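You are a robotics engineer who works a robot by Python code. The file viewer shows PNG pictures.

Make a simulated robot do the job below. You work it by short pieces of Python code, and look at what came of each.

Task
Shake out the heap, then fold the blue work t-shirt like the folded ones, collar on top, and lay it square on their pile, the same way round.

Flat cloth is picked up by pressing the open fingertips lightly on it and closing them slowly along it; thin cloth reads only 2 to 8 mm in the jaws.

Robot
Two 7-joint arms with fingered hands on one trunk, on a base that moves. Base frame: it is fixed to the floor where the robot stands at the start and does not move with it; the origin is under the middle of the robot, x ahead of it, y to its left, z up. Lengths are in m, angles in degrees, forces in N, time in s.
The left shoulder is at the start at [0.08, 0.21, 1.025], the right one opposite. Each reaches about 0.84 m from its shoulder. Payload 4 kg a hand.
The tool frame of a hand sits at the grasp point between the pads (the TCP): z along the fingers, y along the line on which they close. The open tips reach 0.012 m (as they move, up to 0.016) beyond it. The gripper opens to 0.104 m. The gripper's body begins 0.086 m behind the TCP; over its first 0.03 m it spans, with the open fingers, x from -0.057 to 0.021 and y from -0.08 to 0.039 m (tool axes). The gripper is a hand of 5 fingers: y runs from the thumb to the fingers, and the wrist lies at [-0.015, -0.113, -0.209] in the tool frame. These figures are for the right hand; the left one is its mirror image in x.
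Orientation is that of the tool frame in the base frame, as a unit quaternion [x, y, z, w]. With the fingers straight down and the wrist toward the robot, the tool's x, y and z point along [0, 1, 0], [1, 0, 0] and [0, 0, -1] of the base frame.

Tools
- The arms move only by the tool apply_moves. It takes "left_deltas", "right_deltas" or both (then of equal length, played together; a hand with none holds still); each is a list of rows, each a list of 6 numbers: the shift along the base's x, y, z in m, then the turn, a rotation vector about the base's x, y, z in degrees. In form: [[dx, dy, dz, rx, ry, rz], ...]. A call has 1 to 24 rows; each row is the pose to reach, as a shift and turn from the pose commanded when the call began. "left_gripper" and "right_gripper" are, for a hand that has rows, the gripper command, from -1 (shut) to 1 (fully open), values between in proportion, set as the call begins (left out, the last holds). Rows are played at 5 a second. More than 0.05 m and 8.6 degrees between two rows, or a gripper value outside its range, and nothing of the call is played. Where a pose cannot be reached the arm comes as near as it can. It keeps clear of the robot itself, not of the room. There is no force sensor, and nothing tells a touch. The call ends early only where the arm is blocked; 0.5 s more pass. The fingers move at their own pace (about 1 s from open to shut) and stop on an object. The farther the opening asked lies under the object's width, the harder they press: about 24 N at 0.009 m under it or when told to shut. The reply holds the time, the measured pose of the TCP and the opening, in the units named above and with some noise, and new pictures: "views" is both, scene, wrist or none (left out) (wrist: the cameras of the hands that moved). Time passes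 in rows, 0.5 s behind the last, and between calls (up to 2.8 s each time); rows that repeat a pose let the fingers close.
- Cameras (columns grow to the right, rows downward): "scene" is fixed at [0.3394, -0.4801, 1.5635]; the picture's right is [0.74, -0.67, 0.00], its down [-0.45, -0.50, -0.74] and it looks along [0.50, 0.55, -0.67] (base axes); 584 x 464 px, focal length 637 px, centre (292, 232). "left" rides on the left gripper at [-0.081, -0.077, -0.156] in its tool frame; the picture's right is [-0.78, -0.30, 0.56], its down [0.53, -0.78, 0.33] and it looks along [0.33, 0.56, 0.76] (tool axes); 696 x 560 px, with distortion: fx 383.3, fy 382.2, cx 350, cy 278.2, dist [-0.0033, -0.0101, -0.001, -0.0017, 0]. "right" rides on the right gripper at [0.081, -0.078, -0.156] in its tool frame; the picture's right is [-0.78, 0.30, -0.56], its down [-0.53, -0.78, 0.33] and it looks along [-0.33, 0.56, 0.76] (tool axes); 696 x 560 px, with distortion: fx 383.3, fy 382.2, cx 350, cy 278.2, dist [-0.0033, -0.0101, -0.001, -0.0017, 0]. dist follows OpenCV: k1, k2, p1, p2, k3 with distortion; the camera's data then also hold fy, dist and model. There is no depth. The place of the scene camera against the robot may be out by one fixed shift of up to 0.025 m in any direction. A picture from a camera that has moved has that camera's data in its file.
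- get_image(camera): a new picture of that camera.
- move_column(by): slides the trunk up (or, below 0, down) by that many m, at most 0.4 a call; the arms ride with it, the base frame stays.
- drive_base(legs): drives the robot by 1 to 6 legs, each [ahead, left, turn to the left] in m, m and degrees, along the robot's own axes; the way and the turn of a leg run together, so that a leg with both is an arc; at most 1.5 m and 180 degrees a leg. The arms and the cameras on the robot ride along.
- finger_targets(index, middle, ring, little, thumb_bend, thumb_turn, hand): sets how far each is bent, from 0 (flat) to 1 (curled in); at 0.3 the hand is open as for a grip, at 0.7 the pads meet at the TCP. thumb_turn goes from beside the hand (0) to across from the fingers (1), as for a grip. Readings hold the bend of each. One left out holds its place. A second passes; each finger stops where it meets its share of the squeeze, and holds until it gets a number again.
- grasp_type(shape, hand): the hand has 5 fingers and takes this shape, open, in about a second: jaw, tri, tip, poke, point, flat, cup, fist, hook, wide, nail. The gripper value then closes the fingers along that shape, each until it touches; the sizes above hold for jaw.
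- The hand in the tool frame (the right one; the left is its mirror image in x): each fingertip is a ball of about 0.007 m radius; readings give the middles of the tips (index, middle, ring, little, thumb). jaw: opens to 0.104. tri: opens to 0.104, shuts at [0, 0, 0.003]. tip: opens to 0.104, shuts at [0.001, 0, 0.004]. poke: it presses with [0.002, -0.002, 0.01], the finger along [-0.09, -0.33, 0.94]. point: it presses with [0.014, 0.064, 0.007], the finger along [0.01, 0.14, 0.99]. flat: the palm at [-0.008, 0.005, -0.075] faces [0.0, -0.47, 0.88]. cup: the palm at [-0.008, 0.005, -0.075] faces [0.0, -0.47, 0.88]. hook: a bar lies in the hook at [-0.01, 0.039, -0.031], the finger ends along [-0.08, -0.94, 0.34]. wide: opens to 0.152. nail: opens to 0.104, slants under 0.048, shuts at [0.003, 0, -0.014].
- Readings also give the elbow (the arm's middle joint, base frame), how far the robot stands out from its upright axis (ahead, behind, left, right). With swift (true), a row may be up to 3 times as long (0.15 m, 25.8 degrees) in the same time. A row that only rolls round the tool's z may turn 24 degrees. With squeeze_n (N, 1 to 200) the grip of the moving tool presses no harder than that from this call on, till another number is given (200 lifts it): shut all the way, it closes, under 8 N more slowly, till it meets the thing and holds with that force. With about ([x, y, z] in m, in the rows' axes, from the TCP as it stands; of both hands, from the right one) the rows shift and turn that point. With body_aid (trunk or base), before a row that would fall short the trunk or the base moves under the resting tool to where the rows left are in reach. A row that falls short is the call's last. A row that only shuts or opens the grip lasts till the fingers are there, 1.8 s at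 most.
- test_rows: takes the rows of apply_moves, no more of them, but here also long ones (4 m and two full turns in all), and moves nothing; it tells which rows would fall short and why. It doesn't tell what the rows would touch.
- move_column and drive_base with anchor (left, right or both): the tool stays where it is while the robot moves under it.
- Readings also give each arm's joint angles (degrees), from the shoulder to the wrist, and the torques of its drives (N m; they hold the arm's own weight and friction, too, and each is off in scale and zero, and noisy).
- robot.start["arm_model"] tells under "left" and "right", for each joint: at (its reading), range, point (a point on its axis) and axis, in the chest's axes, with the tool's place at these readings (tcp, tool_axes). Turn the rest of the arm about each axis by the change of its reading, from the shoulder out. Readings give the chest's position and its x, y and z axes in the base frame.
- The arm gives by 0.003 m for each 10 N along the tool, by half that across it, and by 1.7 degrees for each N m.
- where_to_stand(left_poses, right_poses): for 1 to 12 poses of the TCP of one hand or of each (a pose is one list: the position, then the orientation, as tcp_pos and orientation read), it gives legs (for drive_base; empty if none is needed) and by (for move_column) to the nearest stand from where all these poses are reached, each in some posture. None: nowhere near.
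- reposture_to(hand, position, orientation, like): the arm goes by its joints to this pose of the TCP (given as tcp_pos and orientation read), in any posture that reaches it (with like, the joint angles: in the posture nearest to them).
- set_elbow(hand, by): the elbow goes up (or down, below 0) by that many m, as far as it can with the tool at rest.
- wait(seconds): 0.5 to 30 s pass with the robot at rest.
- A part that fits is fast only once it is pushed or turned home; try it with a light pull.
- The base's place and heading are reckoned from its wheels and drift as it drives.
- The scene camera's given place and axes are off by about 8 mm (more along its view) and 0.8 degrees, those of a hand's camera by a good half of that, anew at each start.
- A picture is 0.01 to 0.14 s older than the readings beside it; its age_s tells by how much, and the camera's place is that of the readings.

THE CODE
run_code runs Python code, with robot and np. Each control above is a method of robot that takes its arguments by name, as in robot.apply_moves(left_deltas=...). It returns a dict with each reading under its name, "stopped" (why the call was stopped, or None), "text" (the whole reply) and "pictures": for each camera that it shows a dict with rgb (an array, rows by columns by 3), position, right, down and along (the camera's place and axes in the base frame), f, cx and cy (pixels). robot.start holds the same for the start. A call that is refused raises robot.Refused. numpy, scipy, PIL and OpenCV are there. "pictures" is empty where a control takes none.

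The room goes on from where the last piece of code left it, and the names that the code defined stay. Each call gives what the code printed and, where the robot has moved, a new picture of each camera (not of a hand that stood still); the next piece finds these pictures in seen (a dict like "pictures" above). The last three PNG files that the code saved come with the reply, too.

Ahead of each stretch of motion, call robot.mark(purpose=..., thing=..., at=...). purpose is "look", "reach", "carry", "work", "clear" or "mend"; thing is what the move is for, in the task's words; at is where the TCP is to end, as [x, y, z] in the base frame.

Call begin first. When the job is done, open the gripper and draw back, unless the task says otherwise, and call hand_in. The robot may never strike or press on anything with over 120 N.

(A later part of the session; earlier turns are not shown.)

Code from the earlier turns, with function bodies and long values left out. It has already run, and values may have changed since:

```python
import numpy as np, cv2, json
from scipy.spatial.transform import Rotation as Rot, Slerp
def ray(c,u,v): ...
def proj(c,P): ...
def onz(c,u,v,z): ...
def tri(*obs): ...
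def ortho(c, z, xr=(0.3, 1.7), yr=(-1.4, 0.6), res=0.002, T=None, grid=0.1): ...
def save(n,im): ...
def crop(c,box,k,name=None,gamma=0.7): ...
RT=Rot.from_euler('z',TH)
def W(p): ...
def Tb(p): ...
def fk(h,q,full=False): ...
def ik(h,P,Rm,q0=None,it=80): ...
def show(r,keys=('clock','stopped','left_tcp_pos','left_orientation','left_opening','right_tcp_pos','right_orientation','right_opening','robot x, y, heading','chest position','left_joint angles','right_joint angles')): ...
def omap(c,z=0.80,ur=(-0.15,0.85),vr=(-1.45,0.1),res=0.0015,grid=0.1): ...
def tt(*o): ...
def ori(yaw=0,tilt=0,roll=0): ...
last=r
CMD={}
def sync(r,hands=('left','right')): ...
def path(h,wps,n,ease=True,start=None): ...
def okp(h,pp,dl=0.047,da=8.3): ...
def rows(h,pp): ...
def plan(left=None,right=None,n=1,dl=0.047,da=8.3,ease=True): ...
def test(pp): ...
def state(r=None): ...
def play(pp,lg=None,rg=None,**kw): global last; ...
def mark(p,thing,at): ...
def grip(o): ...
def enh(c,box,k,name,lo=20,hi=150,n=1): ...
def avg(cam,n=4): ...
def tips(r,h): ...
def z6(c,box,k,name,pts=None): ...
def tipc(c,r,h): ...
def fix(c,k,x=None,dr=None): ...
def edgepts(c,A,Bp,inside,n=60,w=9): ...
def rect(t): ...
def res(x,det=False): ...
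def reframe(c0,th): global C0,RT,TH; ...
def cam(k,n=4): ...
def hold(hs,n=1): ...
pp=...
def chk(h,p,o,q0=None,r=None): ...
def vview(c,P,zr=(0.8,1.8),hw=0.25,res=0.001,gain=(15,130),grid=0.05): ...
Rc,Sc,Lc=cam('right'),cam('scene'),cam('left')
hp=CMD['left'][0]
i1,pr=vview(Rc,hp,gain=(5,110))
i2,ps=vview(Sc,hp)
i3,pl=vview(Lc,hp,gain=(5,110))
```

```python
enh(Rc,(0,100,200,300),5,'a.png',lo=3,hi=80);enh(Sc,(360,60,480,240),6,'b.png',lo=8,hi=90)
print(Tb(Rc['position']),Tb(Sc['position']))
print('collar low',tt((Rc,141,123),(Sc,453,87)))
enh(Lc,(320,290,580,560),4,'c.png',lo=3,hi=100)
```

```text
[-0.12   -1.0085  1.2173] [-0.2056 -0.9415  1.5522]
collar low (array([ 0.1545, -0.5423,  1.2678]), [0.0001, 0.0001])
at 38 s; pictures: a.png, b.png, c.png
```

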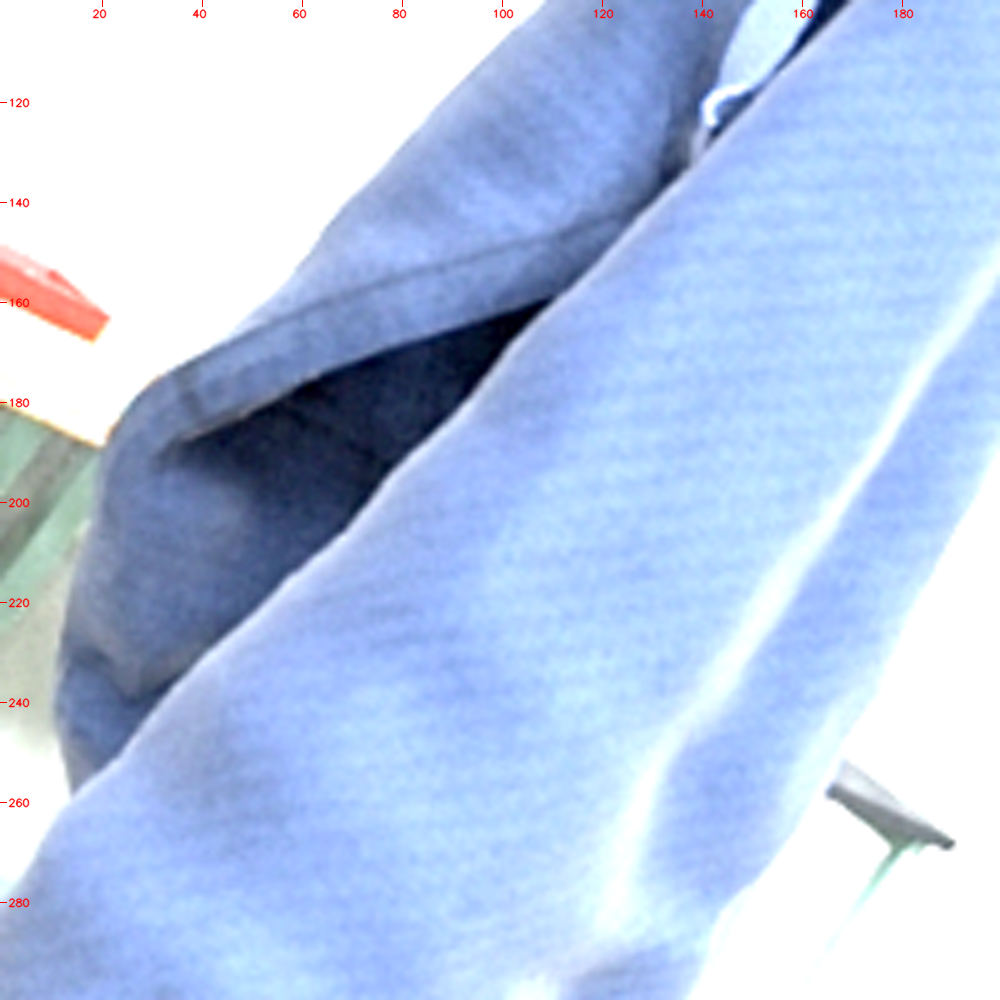

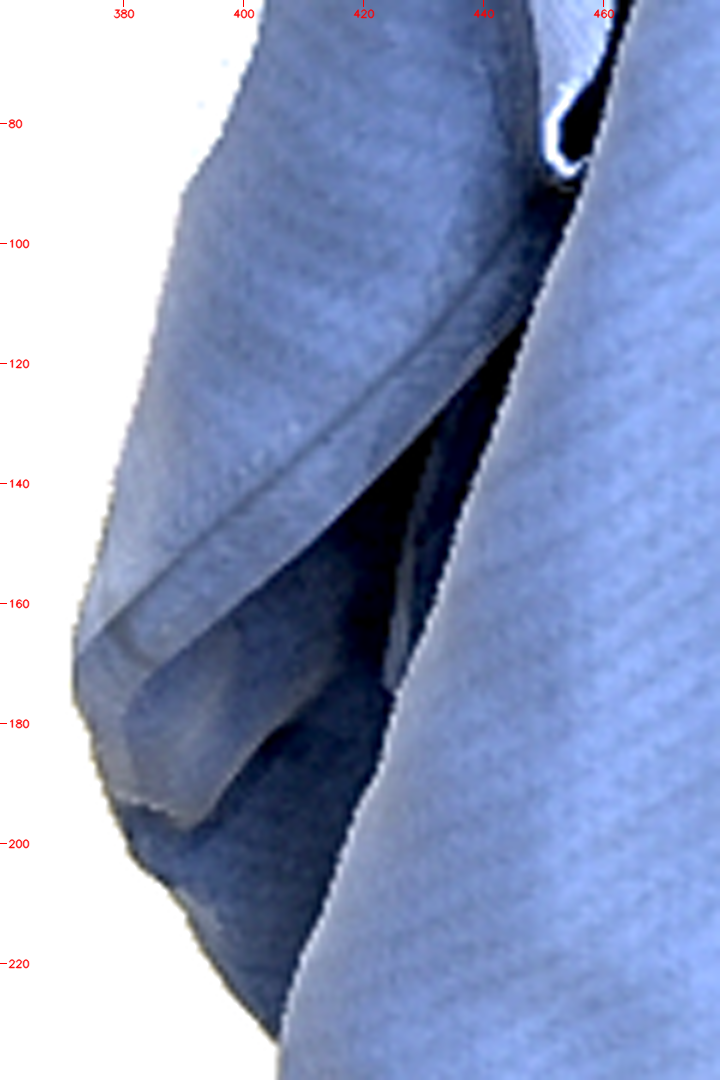

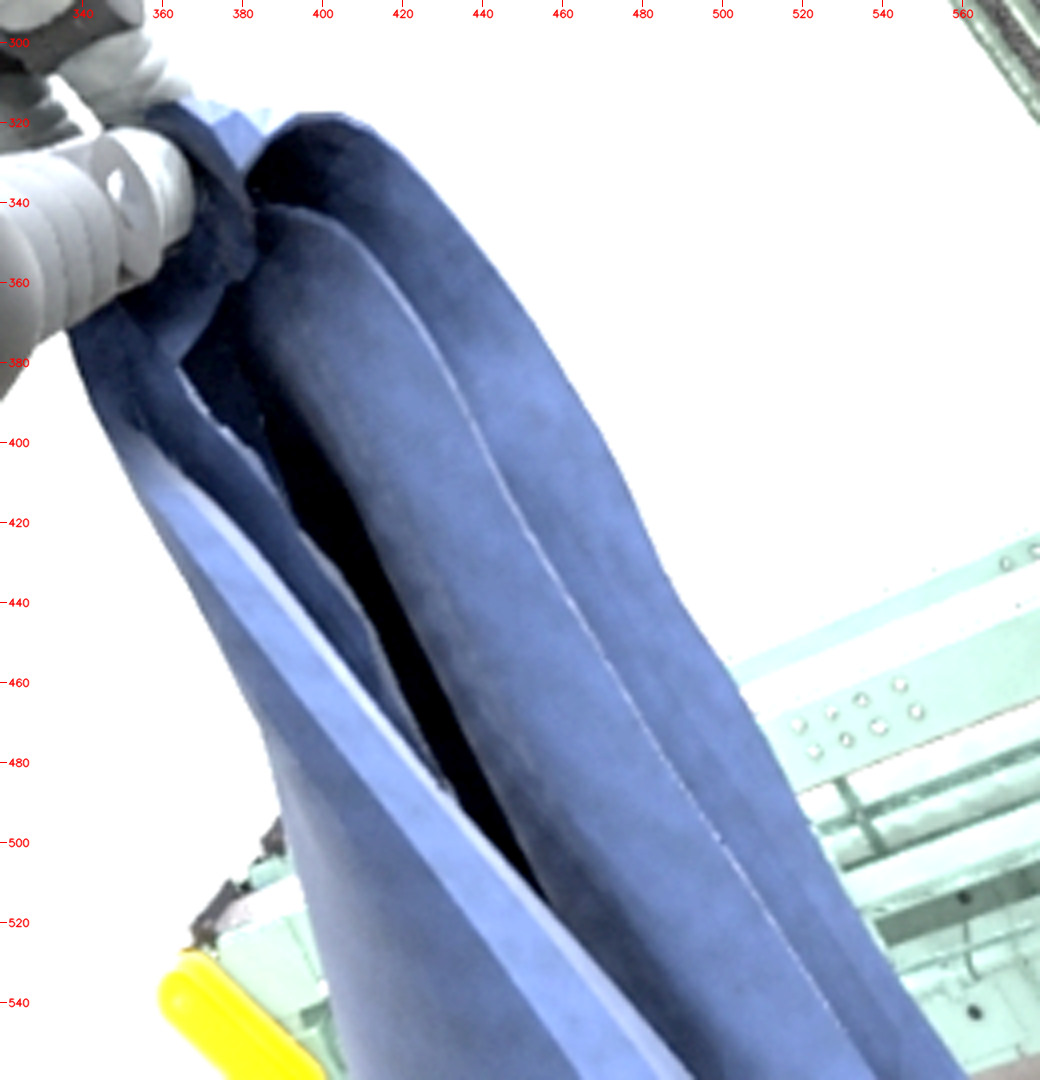

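```python
print('junction',tt((Rc,35,174),(Sc,379,164)))
print('ridge at armhole',tt((Rc,40,184),(Sc,385,171)))
print('ridge end',tt((Rc,33,190),(Sc,380,177)))
print('sleeve corner',tt((Rc,26,238),(Sc,390,197)))
print('seam up',tt((Rc,123,143),(Sc,444,99)))
print('hem low',tt((Rc,15,394),(Sc,449,351)))
def epi(c1,p1,c2,line):
    best=min(((tri((c1,*p1),(c2,*q))[1][0],tuple(q)) for a,b in zip(line[:-1],line[1:]) for q in np.linspace(a,b,60)))
    return tt((c1,*p1),(c2,*best[1])),np.round(best[1])
print('panel edge',epi(Rc,(68,205),Sc,[(457,95),(425,175),(405,235)]))
print('panel edge',epi(Rc,(110,160),Sc,[(457,95),(425,175),(405,235)]))
```

```text
junction (array([ 0.1291, -0.4789,  1.1498]), [0.0, 0.0])
ridge at armhole (array([ 0.1355, -0.4843,  1.1424]), [0.0012, 0.0012])
ridge end (array([ 0.1348, -0.4792,  1.1314]), [0.0022, 0.0022])
sleeve corner (array([ 0.1769, -0.4469,  1.0654]), [0.0021, 0.0021])
seam up (array([ 0.1685, -0.5156,  1.2379]), [0.0014, 0.0014])
hem low (array([ 0.1829, -0.596 ,  0.9317]), [0.0023, 0.0023])
panel edge ((array([ 0.153 , -0.5248,  1.1408]), [0.0001, 0.0001]), array([421., 188.]))
panel edge ((array([ 0.1528, -0.5394,  1.2116]), [0.0001, 0.0001]), array([440., 138.]))
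at 38 s; pictures: none, as the robot has not moved
```

```python
def ozx(z,x):
    z=np.array(z,float);z/=np.linalg.norm(z);x=np.array(x,float);x-=z*(x@z);x/=np.linalg.norm(x)
    return Rot.from_matrix(np.array([x,np.cross(z,x),z]).T)
og=ozx([np.cos(np.radians(38)),np.sin(np.radians(38)),0],[0.25,-0.3,0.92])
J=np.array([0.134,-0.484,1.153]);zt=og.apply([0,0,1])
pre=J-zt*0.085
pp=plan(right=[([0.03,-0.72,1.18],Slerp([0,1],Rot.concatenate([CMD['right'][1],og]))(0.6)),(pre,og)])
t=test(pp)
q=None
for i in range(2,len(pp['right']),3):
    o=chk('right',*pp['right'][i],q);q=o[0];print(i,o)
print(chk('right',J+zt*0.02,og,q))
print(Tb(last['left_elbow']))
```

```text
18 rows: right hand would fall short: row 12, 17 (row 12: the arm would meet the robot's body; short by 0.019 m and 5.0 degrees; another posture of the arm reaches the last pose; with body_aid the robot looks for a place from which the rows are in reach)
right fingertips at the last pose, as now bent (base frame): [[0.723, -0.214, 1.137], [0.721, -0.209, 1.121], [0.715, -0.204, 1.105], [0.695, -0.204, 1.092], [0.68, -0.113, 1.177]]
2 (array([ 58.,   4.,  -7., 117.,  97., -86., -45.]), np.float64(0.0), np.float64(0.0), 'elbow', array([-0.28, -0.88,  1.02]))
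5 (array([ 42., -17.,  -1., 129.,  91., -70., -35.]), np.float64(0.0), np.float64(0.0), 'elbow', array([-0.36, -0.8 ,  1.04]))
8 (array([ 25., -38., -14., 136.,  80., -35., -28.]), np.float64(0.0), np.float64(0.0), 'elbow', array([-0.46, -0.79,  1.1 ]))
11 (array([ 29., -49., -47., 131.,  44.,  -7.,   0.]), np.float64(0.0), np.float64(0.0), 'elbow', array([-0.49, -0.77,  1.14]))
14 (array([ 41., -53., -72., 116.,  80.,  15., -33.]), np.float64(0.0), np.float64(0.0), 'elbow', array([-0.47, -0.73,  1.15]))
17 (array([ 53., -40., -99., 102.,  89.,  43., -22.]), np.float64(0.0), np.float64(0.0), 'elbow', array([-0.41, -0.73,  1.09]))
(array([  77.,  -51., -108.,   80.,   78.,   34.,  -17.]), np.float64(0.0), np.float64(0.0), 'elbow', array([-0.34, -0.65,  1.13]))
[-0.044  -0.6389  1.386 ]
at 38 s; pictures: scene
```

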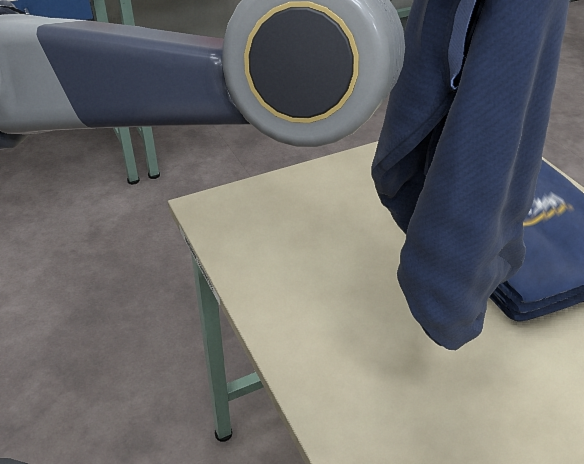

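```python
sh=np.array([0.08,-0.10,0.0])
print(proj(Sc,W(J+sh)))
pre=J+sh-zt*0.10
pp=plan(left=[(CMD['left'][0]+sh,CMD['left'][1])],right=[([0.11,-0.79,1.18],Slerp([0,1],Rot.concatenate([CMD['right'][1],og]))(0.55)),(pre,og)],n=16)
t=test(pp)
q=None
for i in range(2,len(pp['right']),3):
    o=chk('right',*pp['right'][i],q);q=o[0];print(i,o)
print(chk('right',J+sh+zt*0.02,og,q))
```

```text
[[506.2682 194.8843]]
18 rows: right hand would fall short: row 17 (row 17: the arm would meet the robot's body; short by 0.014 m and 5.0 degrees; another posture of the arm reaches the last pose; with body_aid the robot looks for a place from which the rows are in reach)
left fingertips at the last pose, as now bent (base frame): [[0.885, -0.317, 1.711], [0.888, -0.301, 1.71], [0.889, -0.284, 1.707], [0.882, -0.267, 1.713], [0.88, -0.311, 1.7]]
right fingertips at the last pose, as now bent (base frame): [[0.76, -0.338, 1.137], [0.758, -0.332, 1.121], [0.752, -0.327, 1.105], [0.732, -0.328, 1.092], [0.716, -0.236, 1.177]]
2 (array([ 59.,   9., -12., 112.,  97., -82., -46.]), np.float64(0.0), np.float64(0.0), 'elbow', array([-0.27, -0.9 ,  1.03]))
5 (array([ 46.,  -4., -10., 119.,  88., -65., -32.]), np.float64(0.0), np.float64(0.0), 'elbow', array([-0.31, -0.85,  1.03]))
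8 (array([ 36., -15., -19., 125.,  71., -41., -10.]), np.float64(0.0), np.float64(0.0), 'elbow', array([-0.36, -0.82,  1.04]))
11 (array([ 42., -23., -46., 125.,  26., -23.,  37.]), np.float64(0.0), np.float64(0.0), 'elbow', array([-0.38, -0.8 ,  1.05]))
14 (array([ 58., -38., -71., 120., -15., -21.,  75.]), np.float64(0.0), np.float64(0.0), 'elbow', array([-0.39, -0.72,  1.09]))
17 (array([ 63., -44., -82., 113., -47., -25., 112.]), np.float64(0.0), np.float64(0.0), 'elbow', array([-0.39, -0.7 ,  1.11]))
(array([ 89., -53., -99.,  88., -65., -20., 122.]), np.float64(0.0), np.float64(0.0), 'elbow', array([-0.3 , -0.64,  1.14]))
at 38 s; pictures: scene
```

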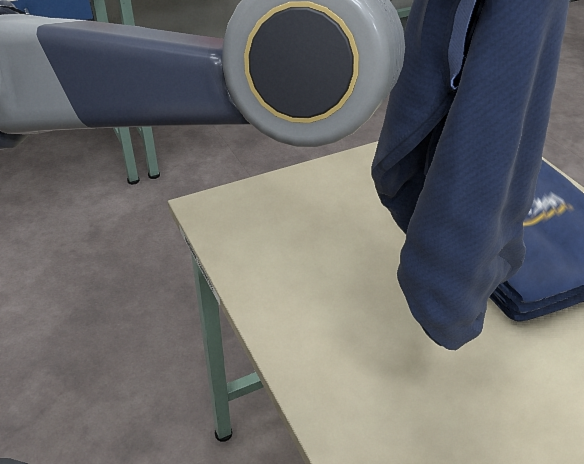

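```python
def hs(yaw,roll,pitch=0):
    # right hand: fingers along yaw, pitched down by pitch, rolled from palm-down toward thumb-up
    return ori(yaw,90-pitch,roll)
print(hs(40,90).as_matrix(),og.as_matrix())
for sh in ([0.08,-0.10,0],[0.08,-0.17,0],[0.1,-0.22,0]):
  for yaw,roll in ((40,90),(50,90),(50,100),(45,75)):
    o=hs(yaw,roll);z_=o.apply([0,0,1]);g=J+sh
    pp=plan(left=[(CMD['left'][0]+sh,CMD['left'][1])],right=[(g-z_*0.10,o),(g+z_*0.02,o)],n=16)
    t=robot.test_rows(**{h+'_deltas':rows(h,pp[h]) for h in pp});print(sh,yaw,roll,t['text'].split('\n')[0][:150],proj(Sc,W(g)).round())
print(t.keys())
```

```text
[[ 0.      0.6428  0.766 ]
 [ 0.     -0.766   0.6428]
 [ 1.      0.     -0.    ]] [[ 0.2405  0.5668  0.788 ]
 [-0.3078 -0.7254  0.6157]
 [ 0.9206 -0.3906  0.    ]]
[0.08, -0.1, 0] 40 90 every row is in reach [[506. 195.]]
[0.08, -0.1, 0] 50 90 every row is in reach [[506. 195.]]
[0.08, -0.1, 0] 50 100 every row is in reach [[506. 195.]]
[0.08, -0.1, 0] 45 75 every row is in reach [[506. 195.]]
[0.08, -0.17, 0] 40 90 every row is in reach [[556. 237.]]
[0.08, -0.17, 0] 50 90 every row is in reach [[556. 237.]]
[0.08, -0.17, 0] 50 100 every row is in reach [[556. 237.]]
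[0.08, -0.17, 0] 45 75 every row is in reach [[556. 237.]]
[0.1, -0.22, 0] 40 90 left hand would fall short: row 16, 17 (row 16: the arm would meet the robot's body; short by 0.011 m and 0.0 degrees; the last pose is in reach with  [[613. 264.]]
[0.1, -0.22, 0] 50 90 left hand would fall short: row 16, 17 (row 16: the arm would meet the robot's body; short by 0.011 m and 0.0 degrees; the last pose is in reach with  [[613. 264.]]
[0.1, -0.22, 0] 50 100 left hand would fall short: row 18 (row 18: the arm would meet the robot's body; short by 0.009 m and 0.0 degrees; the last pose is in reach with the  [[613. 264.]]
[0.1, -0.22, 0] 45 75 left hand would fall short: row 16 (row 16: the arm would meet the robot's body; short by 0.009 m and 0.0 degrees; the last pose is in reach with the  [[613. 264.]]
dict_keys(['stopped', 'text', 'left hand would fall short', 'left fingertips at the last pose, as now bent (base frame)', 'right fingertips at the last pose, as now bent (base frame)', 'pictures'])
at 38 s; pictures: scene
```

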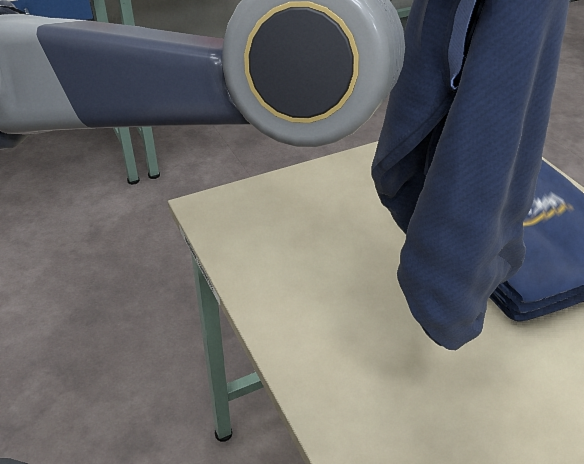

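```python
sh=np.array([0.08,-0.10,0]);o=hs(42,92);z_=o.apply([0,0,1]);g=J+sh
pp=plan(left=[(CMD['left'][0]+sh,CMD['left'][1])],right=[(g-z_*0.10,o)],n=16)
t=test(pp)
if 'every row' in t['text']:
    mark('reach','shoulder of the blue work t-shirt',g)
    play(pp,rg=grip(0.07));state()
```

```text
16 rows: right hand would fall short: row 15, 16 (row 15: the arm would meet the robot's body; short by 0.012 m and 4.0 degrees; another posture of the arm reaches the last pose; with body_aid the robot looks for a place from which the rows are in reach)
left fingertips at the last pose, as now bent (base frame): [[0.885, -0.317, 1.711], [0.888, -0.301, 1.71], [0.889, -0.284, 1.707], [0.882, -0.267, 1.713], [0.88, -0.311, 1.7]]
right fingertips at the last pose, as now bent (base frame): [[0.767, -0.344, 1.158], [0.768, -0.344, 1.141], [0.764, -0.345, 1.124], [0.746, -0.352, 1.109], [0.714, -0.24, 1.156]]
at 38 s; pictures: scene
```

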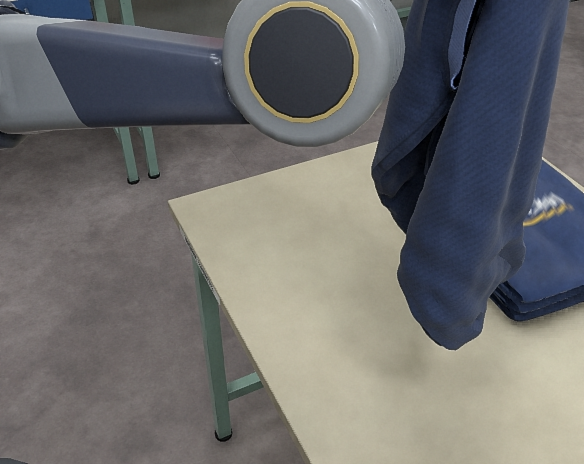

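```python
def ok(pp):
    n=len(next(iter(pp.values())));idx=list(range(n)) if n<=24 else sorted(set(np.linspace(0,n-1,24).round().astype(int)))
    t=robot.test_rows(**{h+'_deltas':rows(h,[pp[h][i] for i in idx]) for h in pp});return 'every row' in t['text'],t['text'].split('\n')[0][:160]
good=[]
for sh in ([0.08,-0.10,0],[0.11,-0.10,0],[0.11,-0.13,0]):
  for yaw,roll in ((42,90),(48,90),(54,90),(48,80)):
    o=hs(yaw,roll);z_=o.apply([0,0,1]);g=J+sh
    pp=plan(left=[(CMD['left'][0]+sh,CMD['left'][1])],right=[(g-z_*0.10,o)],n=16)
    k=ok(pp);print(sh,yaw,roll,k[0],k[1][:80],proj(Sc,W(g)).round())
```

```text
[0.08, -0.1, 0] 42 90 False right hand would fall short: row 15, 16 (row 15: the arm would meet the robot's  [[506. 195.]]
[0.08, -0.1, 0] 48 90 True every row is in reach [[506. 195.]]
[0.08, -0.1, 0] 54 90 True every row is in reach [[506. 195.]]
[0.08, -0.1, 0] 48 80 True every row is in reach [[506. 195.]]
[0.11, -0.1, 0] 42 90 True every row is in reach [[529. 187.]]
[0.11, -0.1, 0] 48 90 True every row is in reach [[529. 187.]]
[0.11, -0.1, 0] 54 90 True every row is in reach [[529. 187.]]
[0.11, -0.1, 0] 48 80 True every row is in reach [[529. 187.]]
[0.11, -0.13, 0] 42 90 True every row is in reach [[550. 204.]]
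[0.11, -0.13, 0] 48 90 True every row is in reach [[550. 204.]]
[0.11, -0.13, 0] 54 90 True every row is in reach [[550. 204.]]
[0.11, -0.13, 0] 48 80 True every row is in reach [[550. 204.]]
at 38 s; pictures: scene
```

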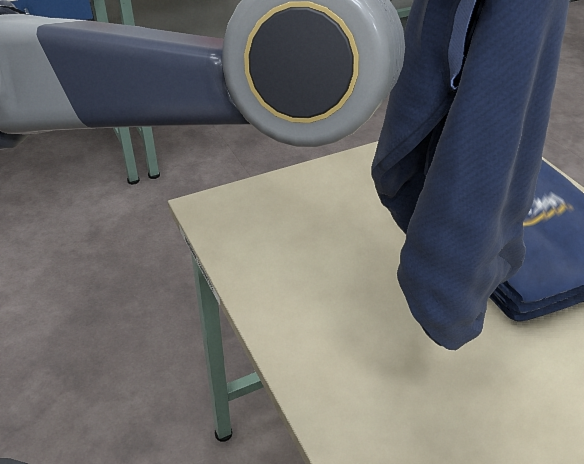

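```python
sh=np.array([0.11,-0.10,0]);o=hs(45,90);z_=o.apply([0,0,1]);g=J+sh
pp=plan(left=[(CMD['left'][0]+sh,CMD['left'][1])],right=[(g-z_*0.10,o)],n=16)
k=ok(pp);print(k)
if k[0]:
    mark('reach','shoulder of the blue work t-shirt',g)
    play(pp,rg=grip(0.07));state()
```

```text
(True, 'every row is in reach')
left tcp [ 0.3081 -0.6276  1.7   ] cmd [ 0.31 -0.63  1.7 ] open 0.0027 q [-36.1, 104.2, 18.3, 58.1, -43.0, -46.7, -1.9]
right tcp [ 0.171  -0.6529  1.1539] cmd [ 0.1733 -0.6547  1.153 ] open 0.0705 q [75.7, -50.5, -72.2, 107.3, 48.5, -18.8, -6.5]
chest [-0.3525 -0.6637  1.3243] clock 42.7 stopped None
at 43 s; pictures: scene, right, left
```

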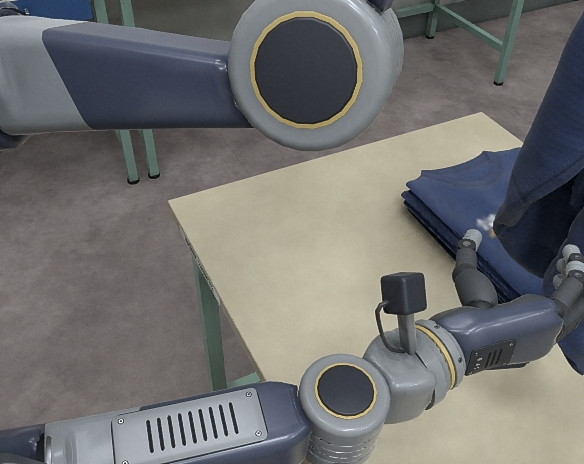

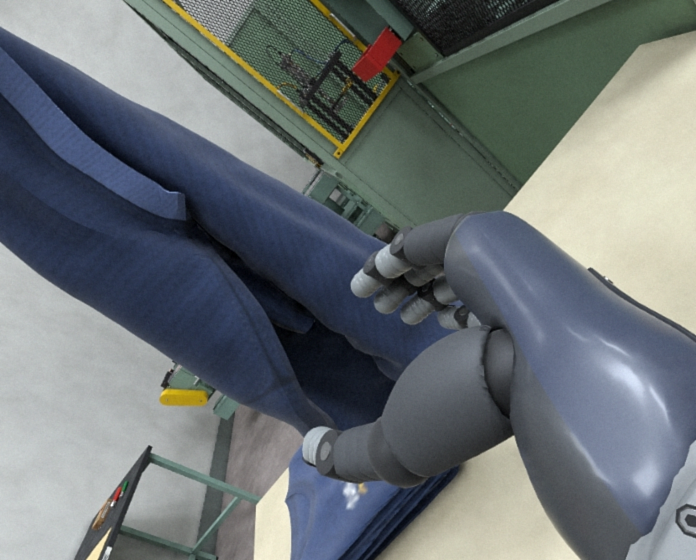

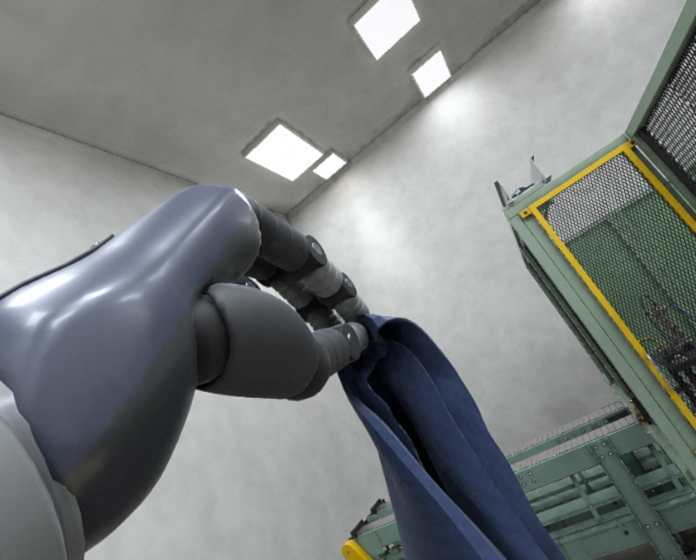

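```python
import time
seq=[]
for i in range(4):
    a=robot.get_image(camera='right');b=robot.get_image(camera='scene');seq.append((fix(a['pictures']['right'],'right'),fix(b['pictures']['scene'],'scene')));print(a['taken'],a['text'])
Rc,Sc=cam('right'),cam('scene')
enh(Rc,(150,170,420,460),4,'a.png',lo=3,hi=90);enh(Sc,(450,120,584,320),5,'b.png',lo=8,hi=100)
save('c.png',np.hstack([q[0]['rgb'][200:470,150:420] for q in seq]))
```

```text
taken
 taken
 taken
 taken
at 44 s; pictures: a.png, b.png, c.png
```

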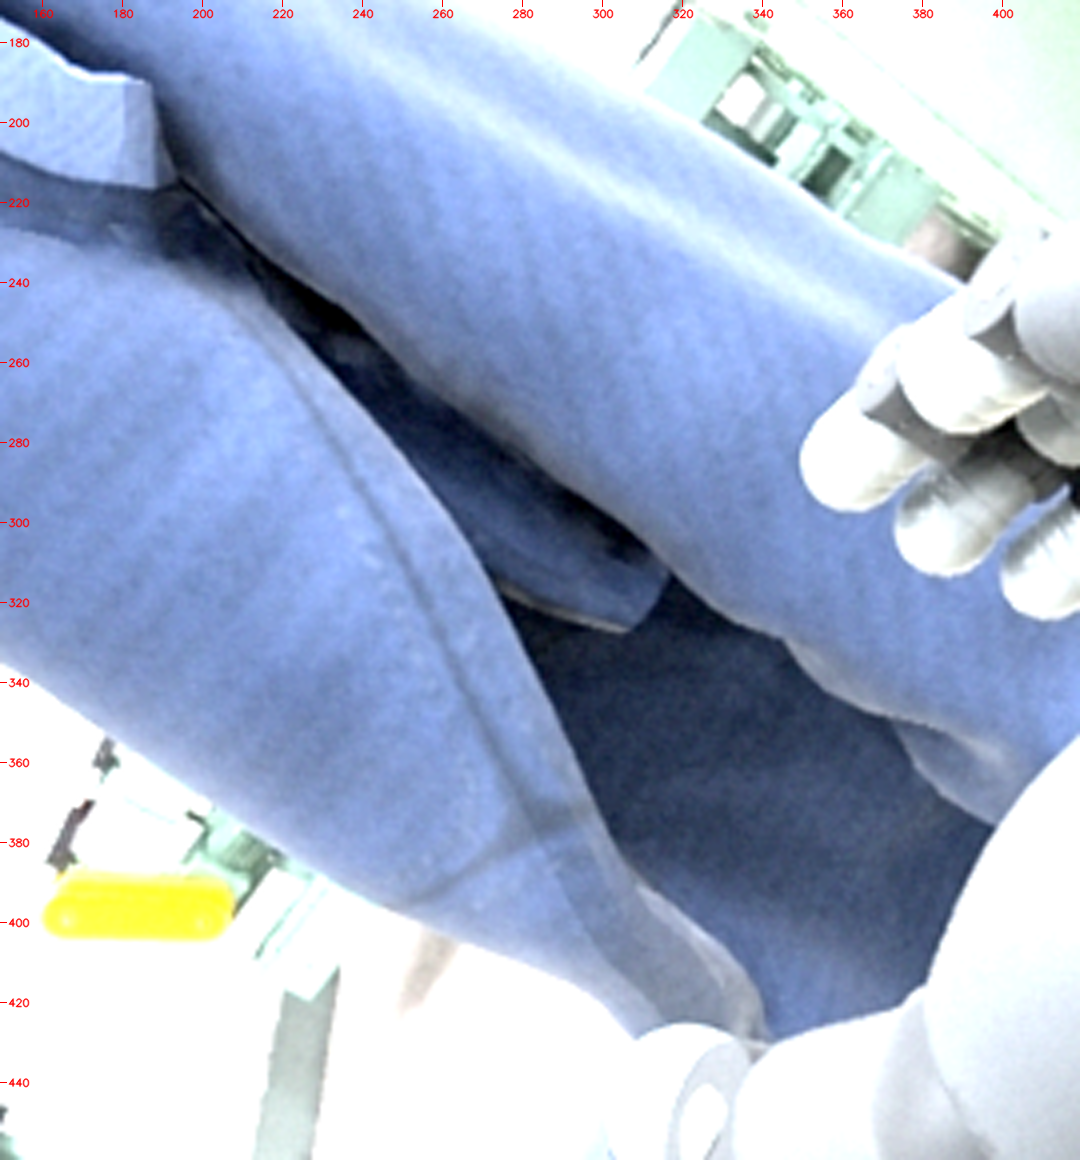

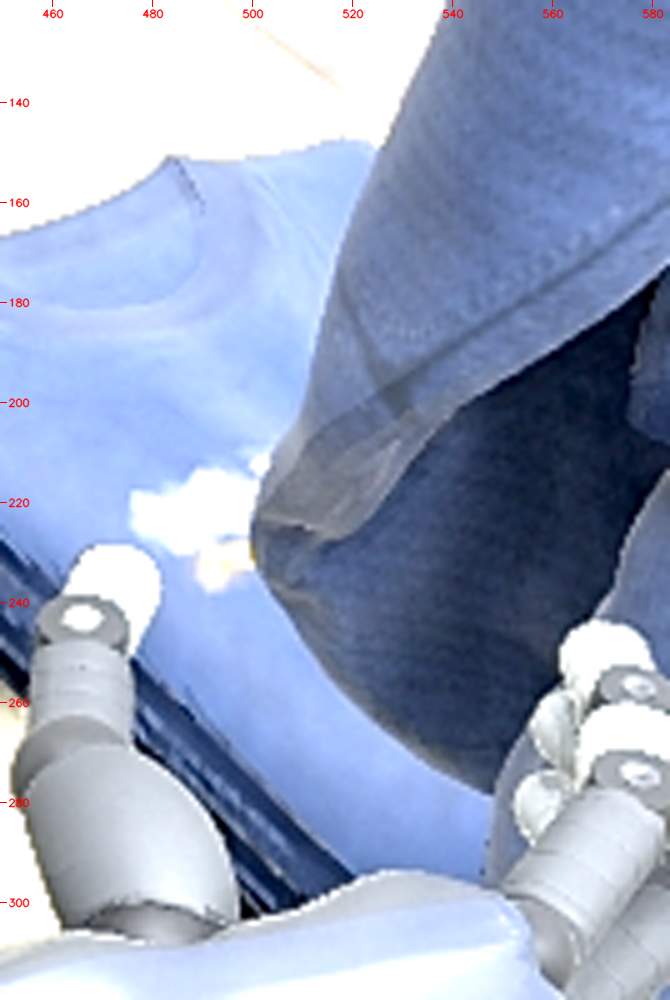

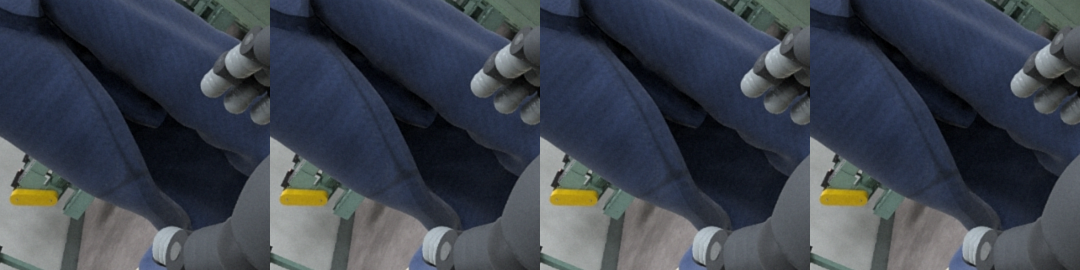

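```python
print(Tb(Rc['position']))
print('junction',tt((Rc,284,377),(Sc,528.5,197)))
print('armhole',epi(Sc,(519,180),Rc,[(284,377),(253,395)]))
print('seam up',epi(Sc,(580,162),Rc,[(284,377),(250,315),(215,255)]))
print('seam mid',epi(Sc,(555,178),Rc,[(284,377),(250,315),(215,255)]))
print('crest',epi(Sc,(541,201),Rc,[(310,392),(298,368),(265,305)]))
print('panel',epi(Sc,(572,233),Rc,[(260,270),(330,325),(380,350)]))
print('panel',epi(Sc,(550,280),Rc,[(260,270),(330,325),(380,355),(398,375)]))
```

```text
[ 0.012  -0.7078  1.238 ]
junction (array([ 0.2349, -0.5946,  1.1502]), [0.0005, 0.0005])
armhole ((array([ 0.238 , -0.574 ,  1.1571]), [0.0, 0.0]), array([257., 393.]))
seam up ((array([ 0.2214, -0.6447,  1.2304]), [0.0003, 0.0003]), array([215., 255.]))
seam mid ((array([ 0.3163, -0.5563,  1.1222]), [0.0, 0.0]), array([282., 373.]))
crest ((array([ 0.1861, -0.647 ,  1.2002]), [0.0004, 0.0004]), array([265., 305.]))
panel ((array([ 0.2658, -0.6342,  1.1216]), [0.0, 0.0]), array([345., 333.]))
panel ((array([ 0.2556, -0.6345,  1.0649]), [0.005, 0.005]), array([398., 375.]))
at 44 s; pictures: none, as the robot has not moved
```

```python
o=hs(52,92);z_=o.apply([0,0,1]);g=np.array([0.249,-0.584,1.158])
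pp=plan(right=[(g-z_*0.05,o),(g,o)],n=6)
k=ok(pp);print(k)
if k[0]:
    mark('reach','shoulder of the blue work t-shirt',g)
    play(pp,rg=grip(0.054));state()
```

```text
(True, 'every row is in reach')
left tcp [ 0.3082 -0.6278  1.7001] cmd [ 0.31 -0.63  1.7 ] open 0.0027 q [-36.2, 104.1, 18.3, 58.3, -43.0, -46.8, -1.9]
right tcp [ 0.2476 -0.5817  1.1585] cmd [ 0.249 -0.584  1.158] open 0.0532 q [95.6, -54.8, -87.7, 88.3, 39.8, -20.9, -3.8]
chest [-0.352  -0.6635  1.3249] clock 45.3 stopped None
at 45 s; pictures: scene, right
```

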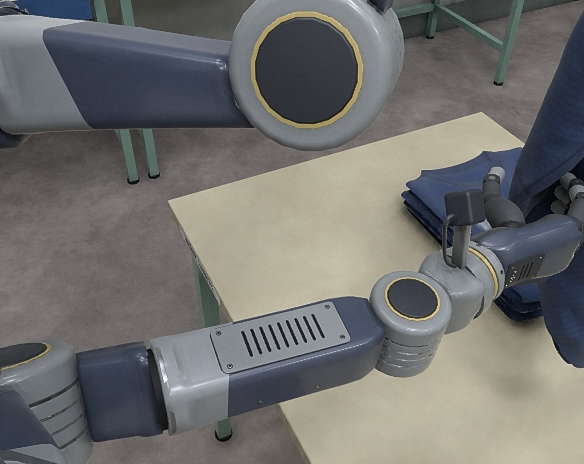

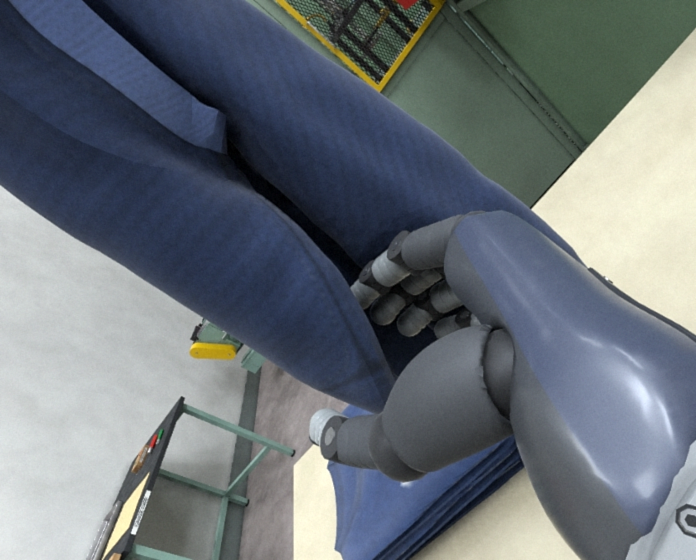

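```python
play(hold(['right'],6),rg=-1);state();print(last['right_fingertips'])
```

```text
left tcp [ 0.3082 -0.6278  1.7002] cmd [ 0.31 -0.63  1.7 ] open 0.0025 q [-36.2, 104.1, 18.3, 58.2, -43.0, -46.8, -1.9]
right tcp [ 0.2464 -0.582   1.1587] cmd [ 0.249 -0.584  1.158] open 0.0 q [95.3, -54.8, -87.4, 88.6, 39.6, -21.0, -3.7]
chest [-0.3521 -0.6636  1.3249] clock 49.4 stopped None
[[0.0074, 0.0034, 0.0038], [-0.0125, 0.0037, 0.0051], [-0.0264, 0.0003, 0.0004], [-0.0417, 0.0021, -0.0122], [-0.0009, -0.0073, 0.0041]]
at 49 s; pictures: scene, right
```

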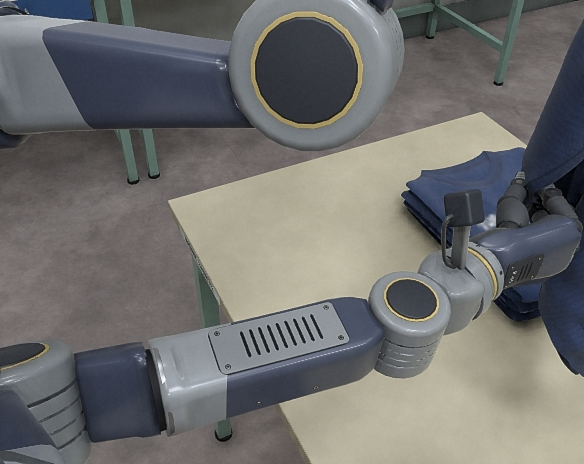

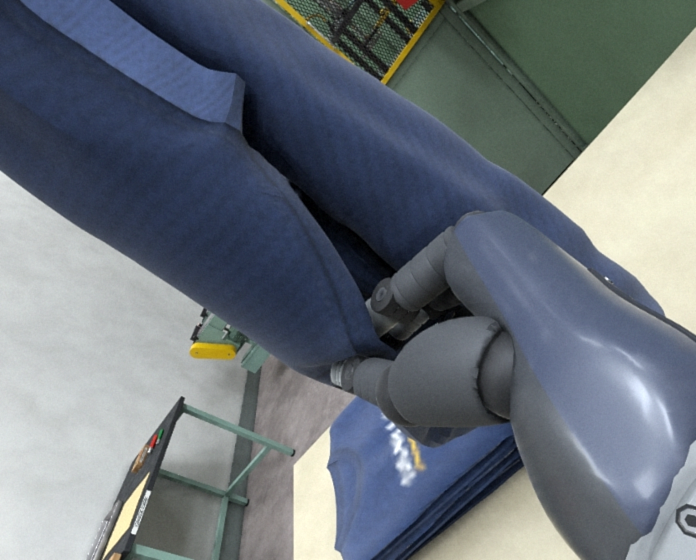

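```python
pl0,pr0=CMD['left'][0],CMD['right'][0]
oR=ori(10,62);oL=ori(-5,62)
sl=Slerp([0,1],Rot.concatenate([CMD['right'][1],oR]))
pp=plan(left=[([0.28,-0.52,1.66],ori(-2,68),0.5),([0.22,-0.41,1.60],oL,1)],right=[([0.23,-0.82,1.29],sl(0.5),0.5),([0.22,-0.91,1.60],oR,1)],n=20)
print([round(np.linalg.norm(a[0]-b[0]),3) for a,b in zip(pp['left'],pp['right'])])
k=ok(pp);print(k)
if k[0]:
    mark('work','shake out the heap',[0.22,-0.91,1.60])
    play(pp);state();print(last['right_fingertips'])
```

```text
[np.float64(0.54), np.float64(0.533), np.float64(0.524), np.float64(0.516), np.float64(0.508), np.float64(0.5), np.float64(0.494), np.float64(0.488), np.float64(0.483), np.float64(0.479), np.float64(0.475), np.float64(0.471), np.float64(0.468), np.float64(0.467), np.float64(0.468), np.float64(0.472), np.float64(0.477), np.float64(0.484), np.float64(0.492), np.float64(0.5)]
(False, 'right hand would fall short: row 6, 7, 8, 9, 10, 11, 12, 13, 14, 15, 16, 17, 18, 19, 20 (row 6: joint 1 at its end (1 is at the shoulder); short by 0.006 m and ')
at 51 s; pictures: scene
```

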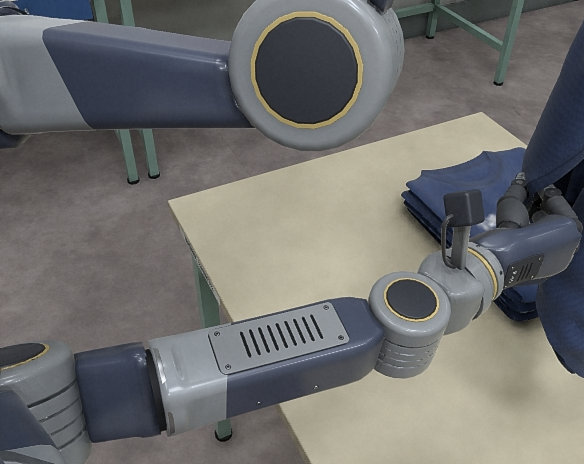

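```python
print(Tb(last['right_elbow']))
t=test(pp)
for mid,om in [([0.15,-0.85,1.17],ori(50,70,40)),([0.12,-0.92,1.22],ori(45,62,10)),([0.15,-0.88,1.25],ori(55,70,30)),([0.15,-0.88,1.3],ori(55,75,30)),([0.2,-0.85,1.22],ori(55,65,20)),([0.1,-0.85,1.3],ori(55,75,45))]:
    pp=plan(left=[([0.27,-0.56,1.60],ori(-2,68),0.55),([0.22,-0.41,1.60],oL,1)],right=[(mid,om,0.55),([0.22,-0.91,1.60],oR,1)],n=20)
    print(mid,len(pp['left']),max(round(np.linalg.norm(a[0]-b[0]),3) for a,b in zip(pp['left'],pp['right'])),ok(pp))
```

```text
[-0.273  -0.6279  1.153 ]
20 rows: right hand would fall short: row 6, 7, 8, 9, 10, 11, 12, 13, 14, 15, 16, 17, 18, 19, 20 (row 6: joint 1 at its end (1 is at the shoulder); short by 0.006 m and 1.0 degrees; another posture of the arm reaches the last pose; with body_aid the robot looks for a place from which the rows are in reach)
left fingertips at the last pose, as now bent (base frame): [[0.887, -0.09, 1.61], [0.891, -0.075, 1.609], [0.892, -0.057, 1.607], [0.889, -0.04, 1.614], [0.88, -0.083, 1.6]]
right fingertips at the last pose, as now bent (base frame): [[0.753, -0.558, 1.602], [0.751, -0.579, 1.602], [0.746, -0.592, 1.601], [0.734, -0.606, 1.609], [0.747, -0.567, 1.594]]
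[0.15, -0.85, 1.17] 27 0.54 (True, 'every row is in reach')
[0.12, -0.92, 1.22] 23 0.545 (True, 'every row is in reach')
[0.15, -0.88, 1.25] 20 0.537 (False, "right hand would fall short: row 20 (row 20: the arm would meet the robot's body; short by 0.022 m and 2.0 degrees; another posture of the arm reaches the last ")
[0.15, -0.88, 1.3] 20 0.536 (False, "right hand would fall short: row 20 (row 20: the arm would meet the robot's body; short by 0.01 m and 1.0 degrees; another posture of the arm reaches the last p")
[0.2, -0.85, 1.22] 22 0.538 (False, 'right hand would fall short: row 6, 7, 8, 9, 10, 11, 12, 13, 14, 15, 16, 17, 18, 19, 20, 21, 22 (row 6: joint 1 at its end (1 is at the shoulder); short by 0.01')
[0.1, -0.85, 1.3] 20 0.537 (True, 'every row is in reach')
at 51 s; pictures: scene
```

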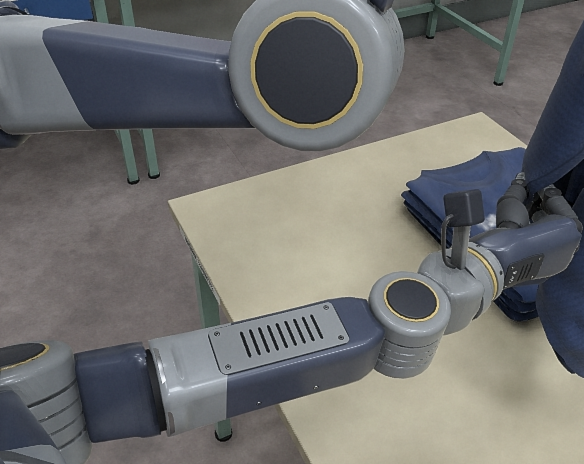

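```python
for mid,om in [([0.10,-0.90,1.28],ori(50,66,20)),([0.12,-0.92,1.22],ori(45,62,10))]:
    pp=plan(left=[([0.24,-0.56,1.63],ori(-2,68),0.55),([0.22,-0.41,1.60],oL,1)],right=[(mid,om,0.55),([0.22,-0.91,1.60],oR,1)],n=22)
    k=ok(pp);print(mid,len(pp['left']),max(round(np.linalg.norm(a[0]-b[0]),3) for a,b in zip(pp['left'],pp['right'])),k)
    if k[0]: break
if k[0]:
    mark('work','shake out the heap',[0.22,-0.91,1.60])
    play(pp);state();print(last['right_fingertips'])
```

```text
[0.1, -0.9, 1.28] 22 0.542 (True, 'every row is in reach')
left tcp [ 0.2176 -0.4081  1.6002] cmd [ 0.22 -0.41  1.6 ] open 0.0025 q [-21.1, 103.3, 37.4, 93.7, -15.3, -86.7, -40.6]
right tcp [ 0.2186 -0.9078  1.6014] cmd [ 0.22 -0.91  1.6 ] open 0.0 q [53.7, 100.6, -34.5, 91.8, 55.5, -56.5, 29.8]
chest [-0.3516 -0.664   1.3248] clock 55.7 stopped None
[[0.0077, 0.0038, 0.0043], [-0.0071, 0.004, 0.0052], [-0.0264, 0.0003, 0.0004], [-0.0417, 0.0021, -0.0122], [0.0011, -0.005, 0.0027]]
at 56 s; pictures: scene, right, left
```

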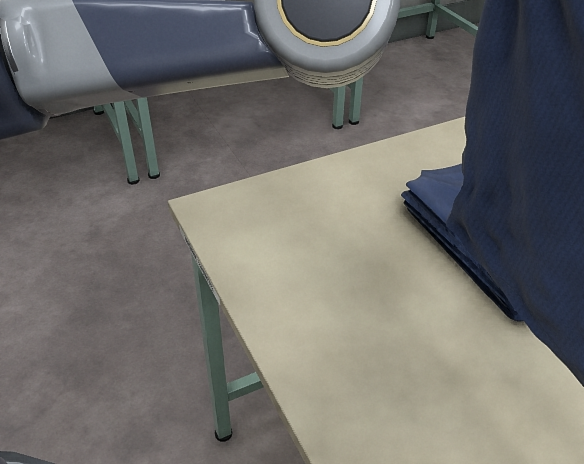

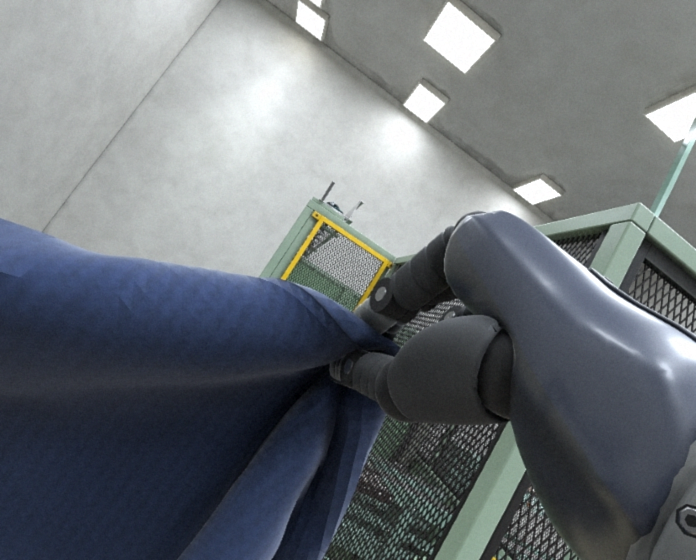

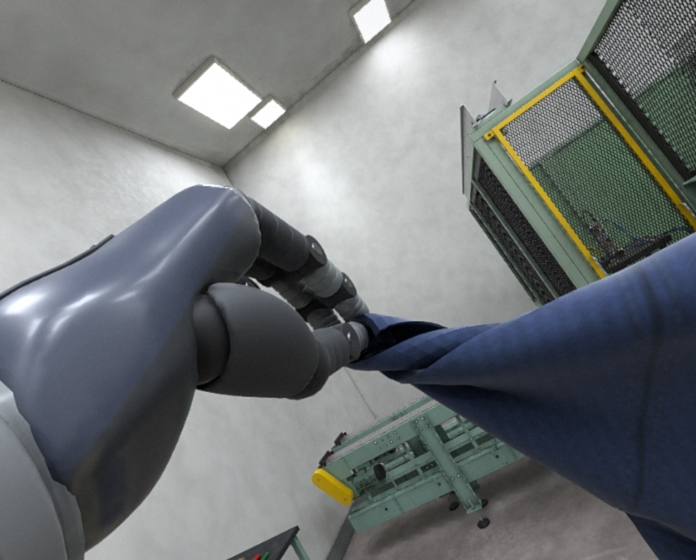

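```python
def uview(c,u,vr=(-1.1,-0.25),zr=(0.8,1.75),res=0.0012,gain=(5,110),grid=0.05):
    vs=np.arange(vr[1],vr[0],-res);zs=np.arange(zr[1],zr[0],-res);Z,V=np.meshgrid(zs,vs,indexing='ij')
    Q=np.stack([np.full(Z.size,u),V.ravel(),Z.ravel()],1)
    uv=proj(c,W(Q)).astype(np.float32).reshape(Z.shape+(2,))
    im=cv2.remap(c['rgb'],uv[...,0],uv[...,1],cv2.INTER_CUBIC).astype(float)
    im=(np.clip((im-gain[0])/(gain[1]-gain[0]),0,1)**0.75*255).astype(np.uint8)
    for z in np.arange(np.ceil(zr[0]/grid)*grid,zr[1],grid):
        y=int((zr[1]-z)/res);cv2.line(im,(0,y),(8,y),(255,0,0),1);cv2.putText(im,f'{z:.2f}',(10,y+4),0,0.4,(255,0,0),1,cv2.LINE_AA)
    for v in np.arange(np.ceil(vr[0]/grid)*grid,vr[1],grid):
        x_=int((vr[1]-v)/res);cv2.line(im,(x_,0),(x_,8),(255,0,0),1);cv2.putText(im,f'{v:.2f}',(x_-14,20),0,0.33,(255,0,0),1,cv2.LINE_AA)
    return im
Rc,Sc,Lc=cam('right'),cam('scene'),cam('left')
save('a.png',np.hstack([uview(Sc,0.22),np.maximum(uview(Lc,0.22)*(np.arange(709)<354)[None,:,None],uview(Rc,0.22)*(np.arange(709)>=354)[None,:,None]).astype(np.uint8)]))
enh(Lc,(320,220,696,560),3,'b.png',lo=3,hi=110);enh(Rc,(0,200,420,560),3,'c.png',lo=3,hi=110)
```

```text
at 59 s; pictures: a.png, b.png, c.png
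```

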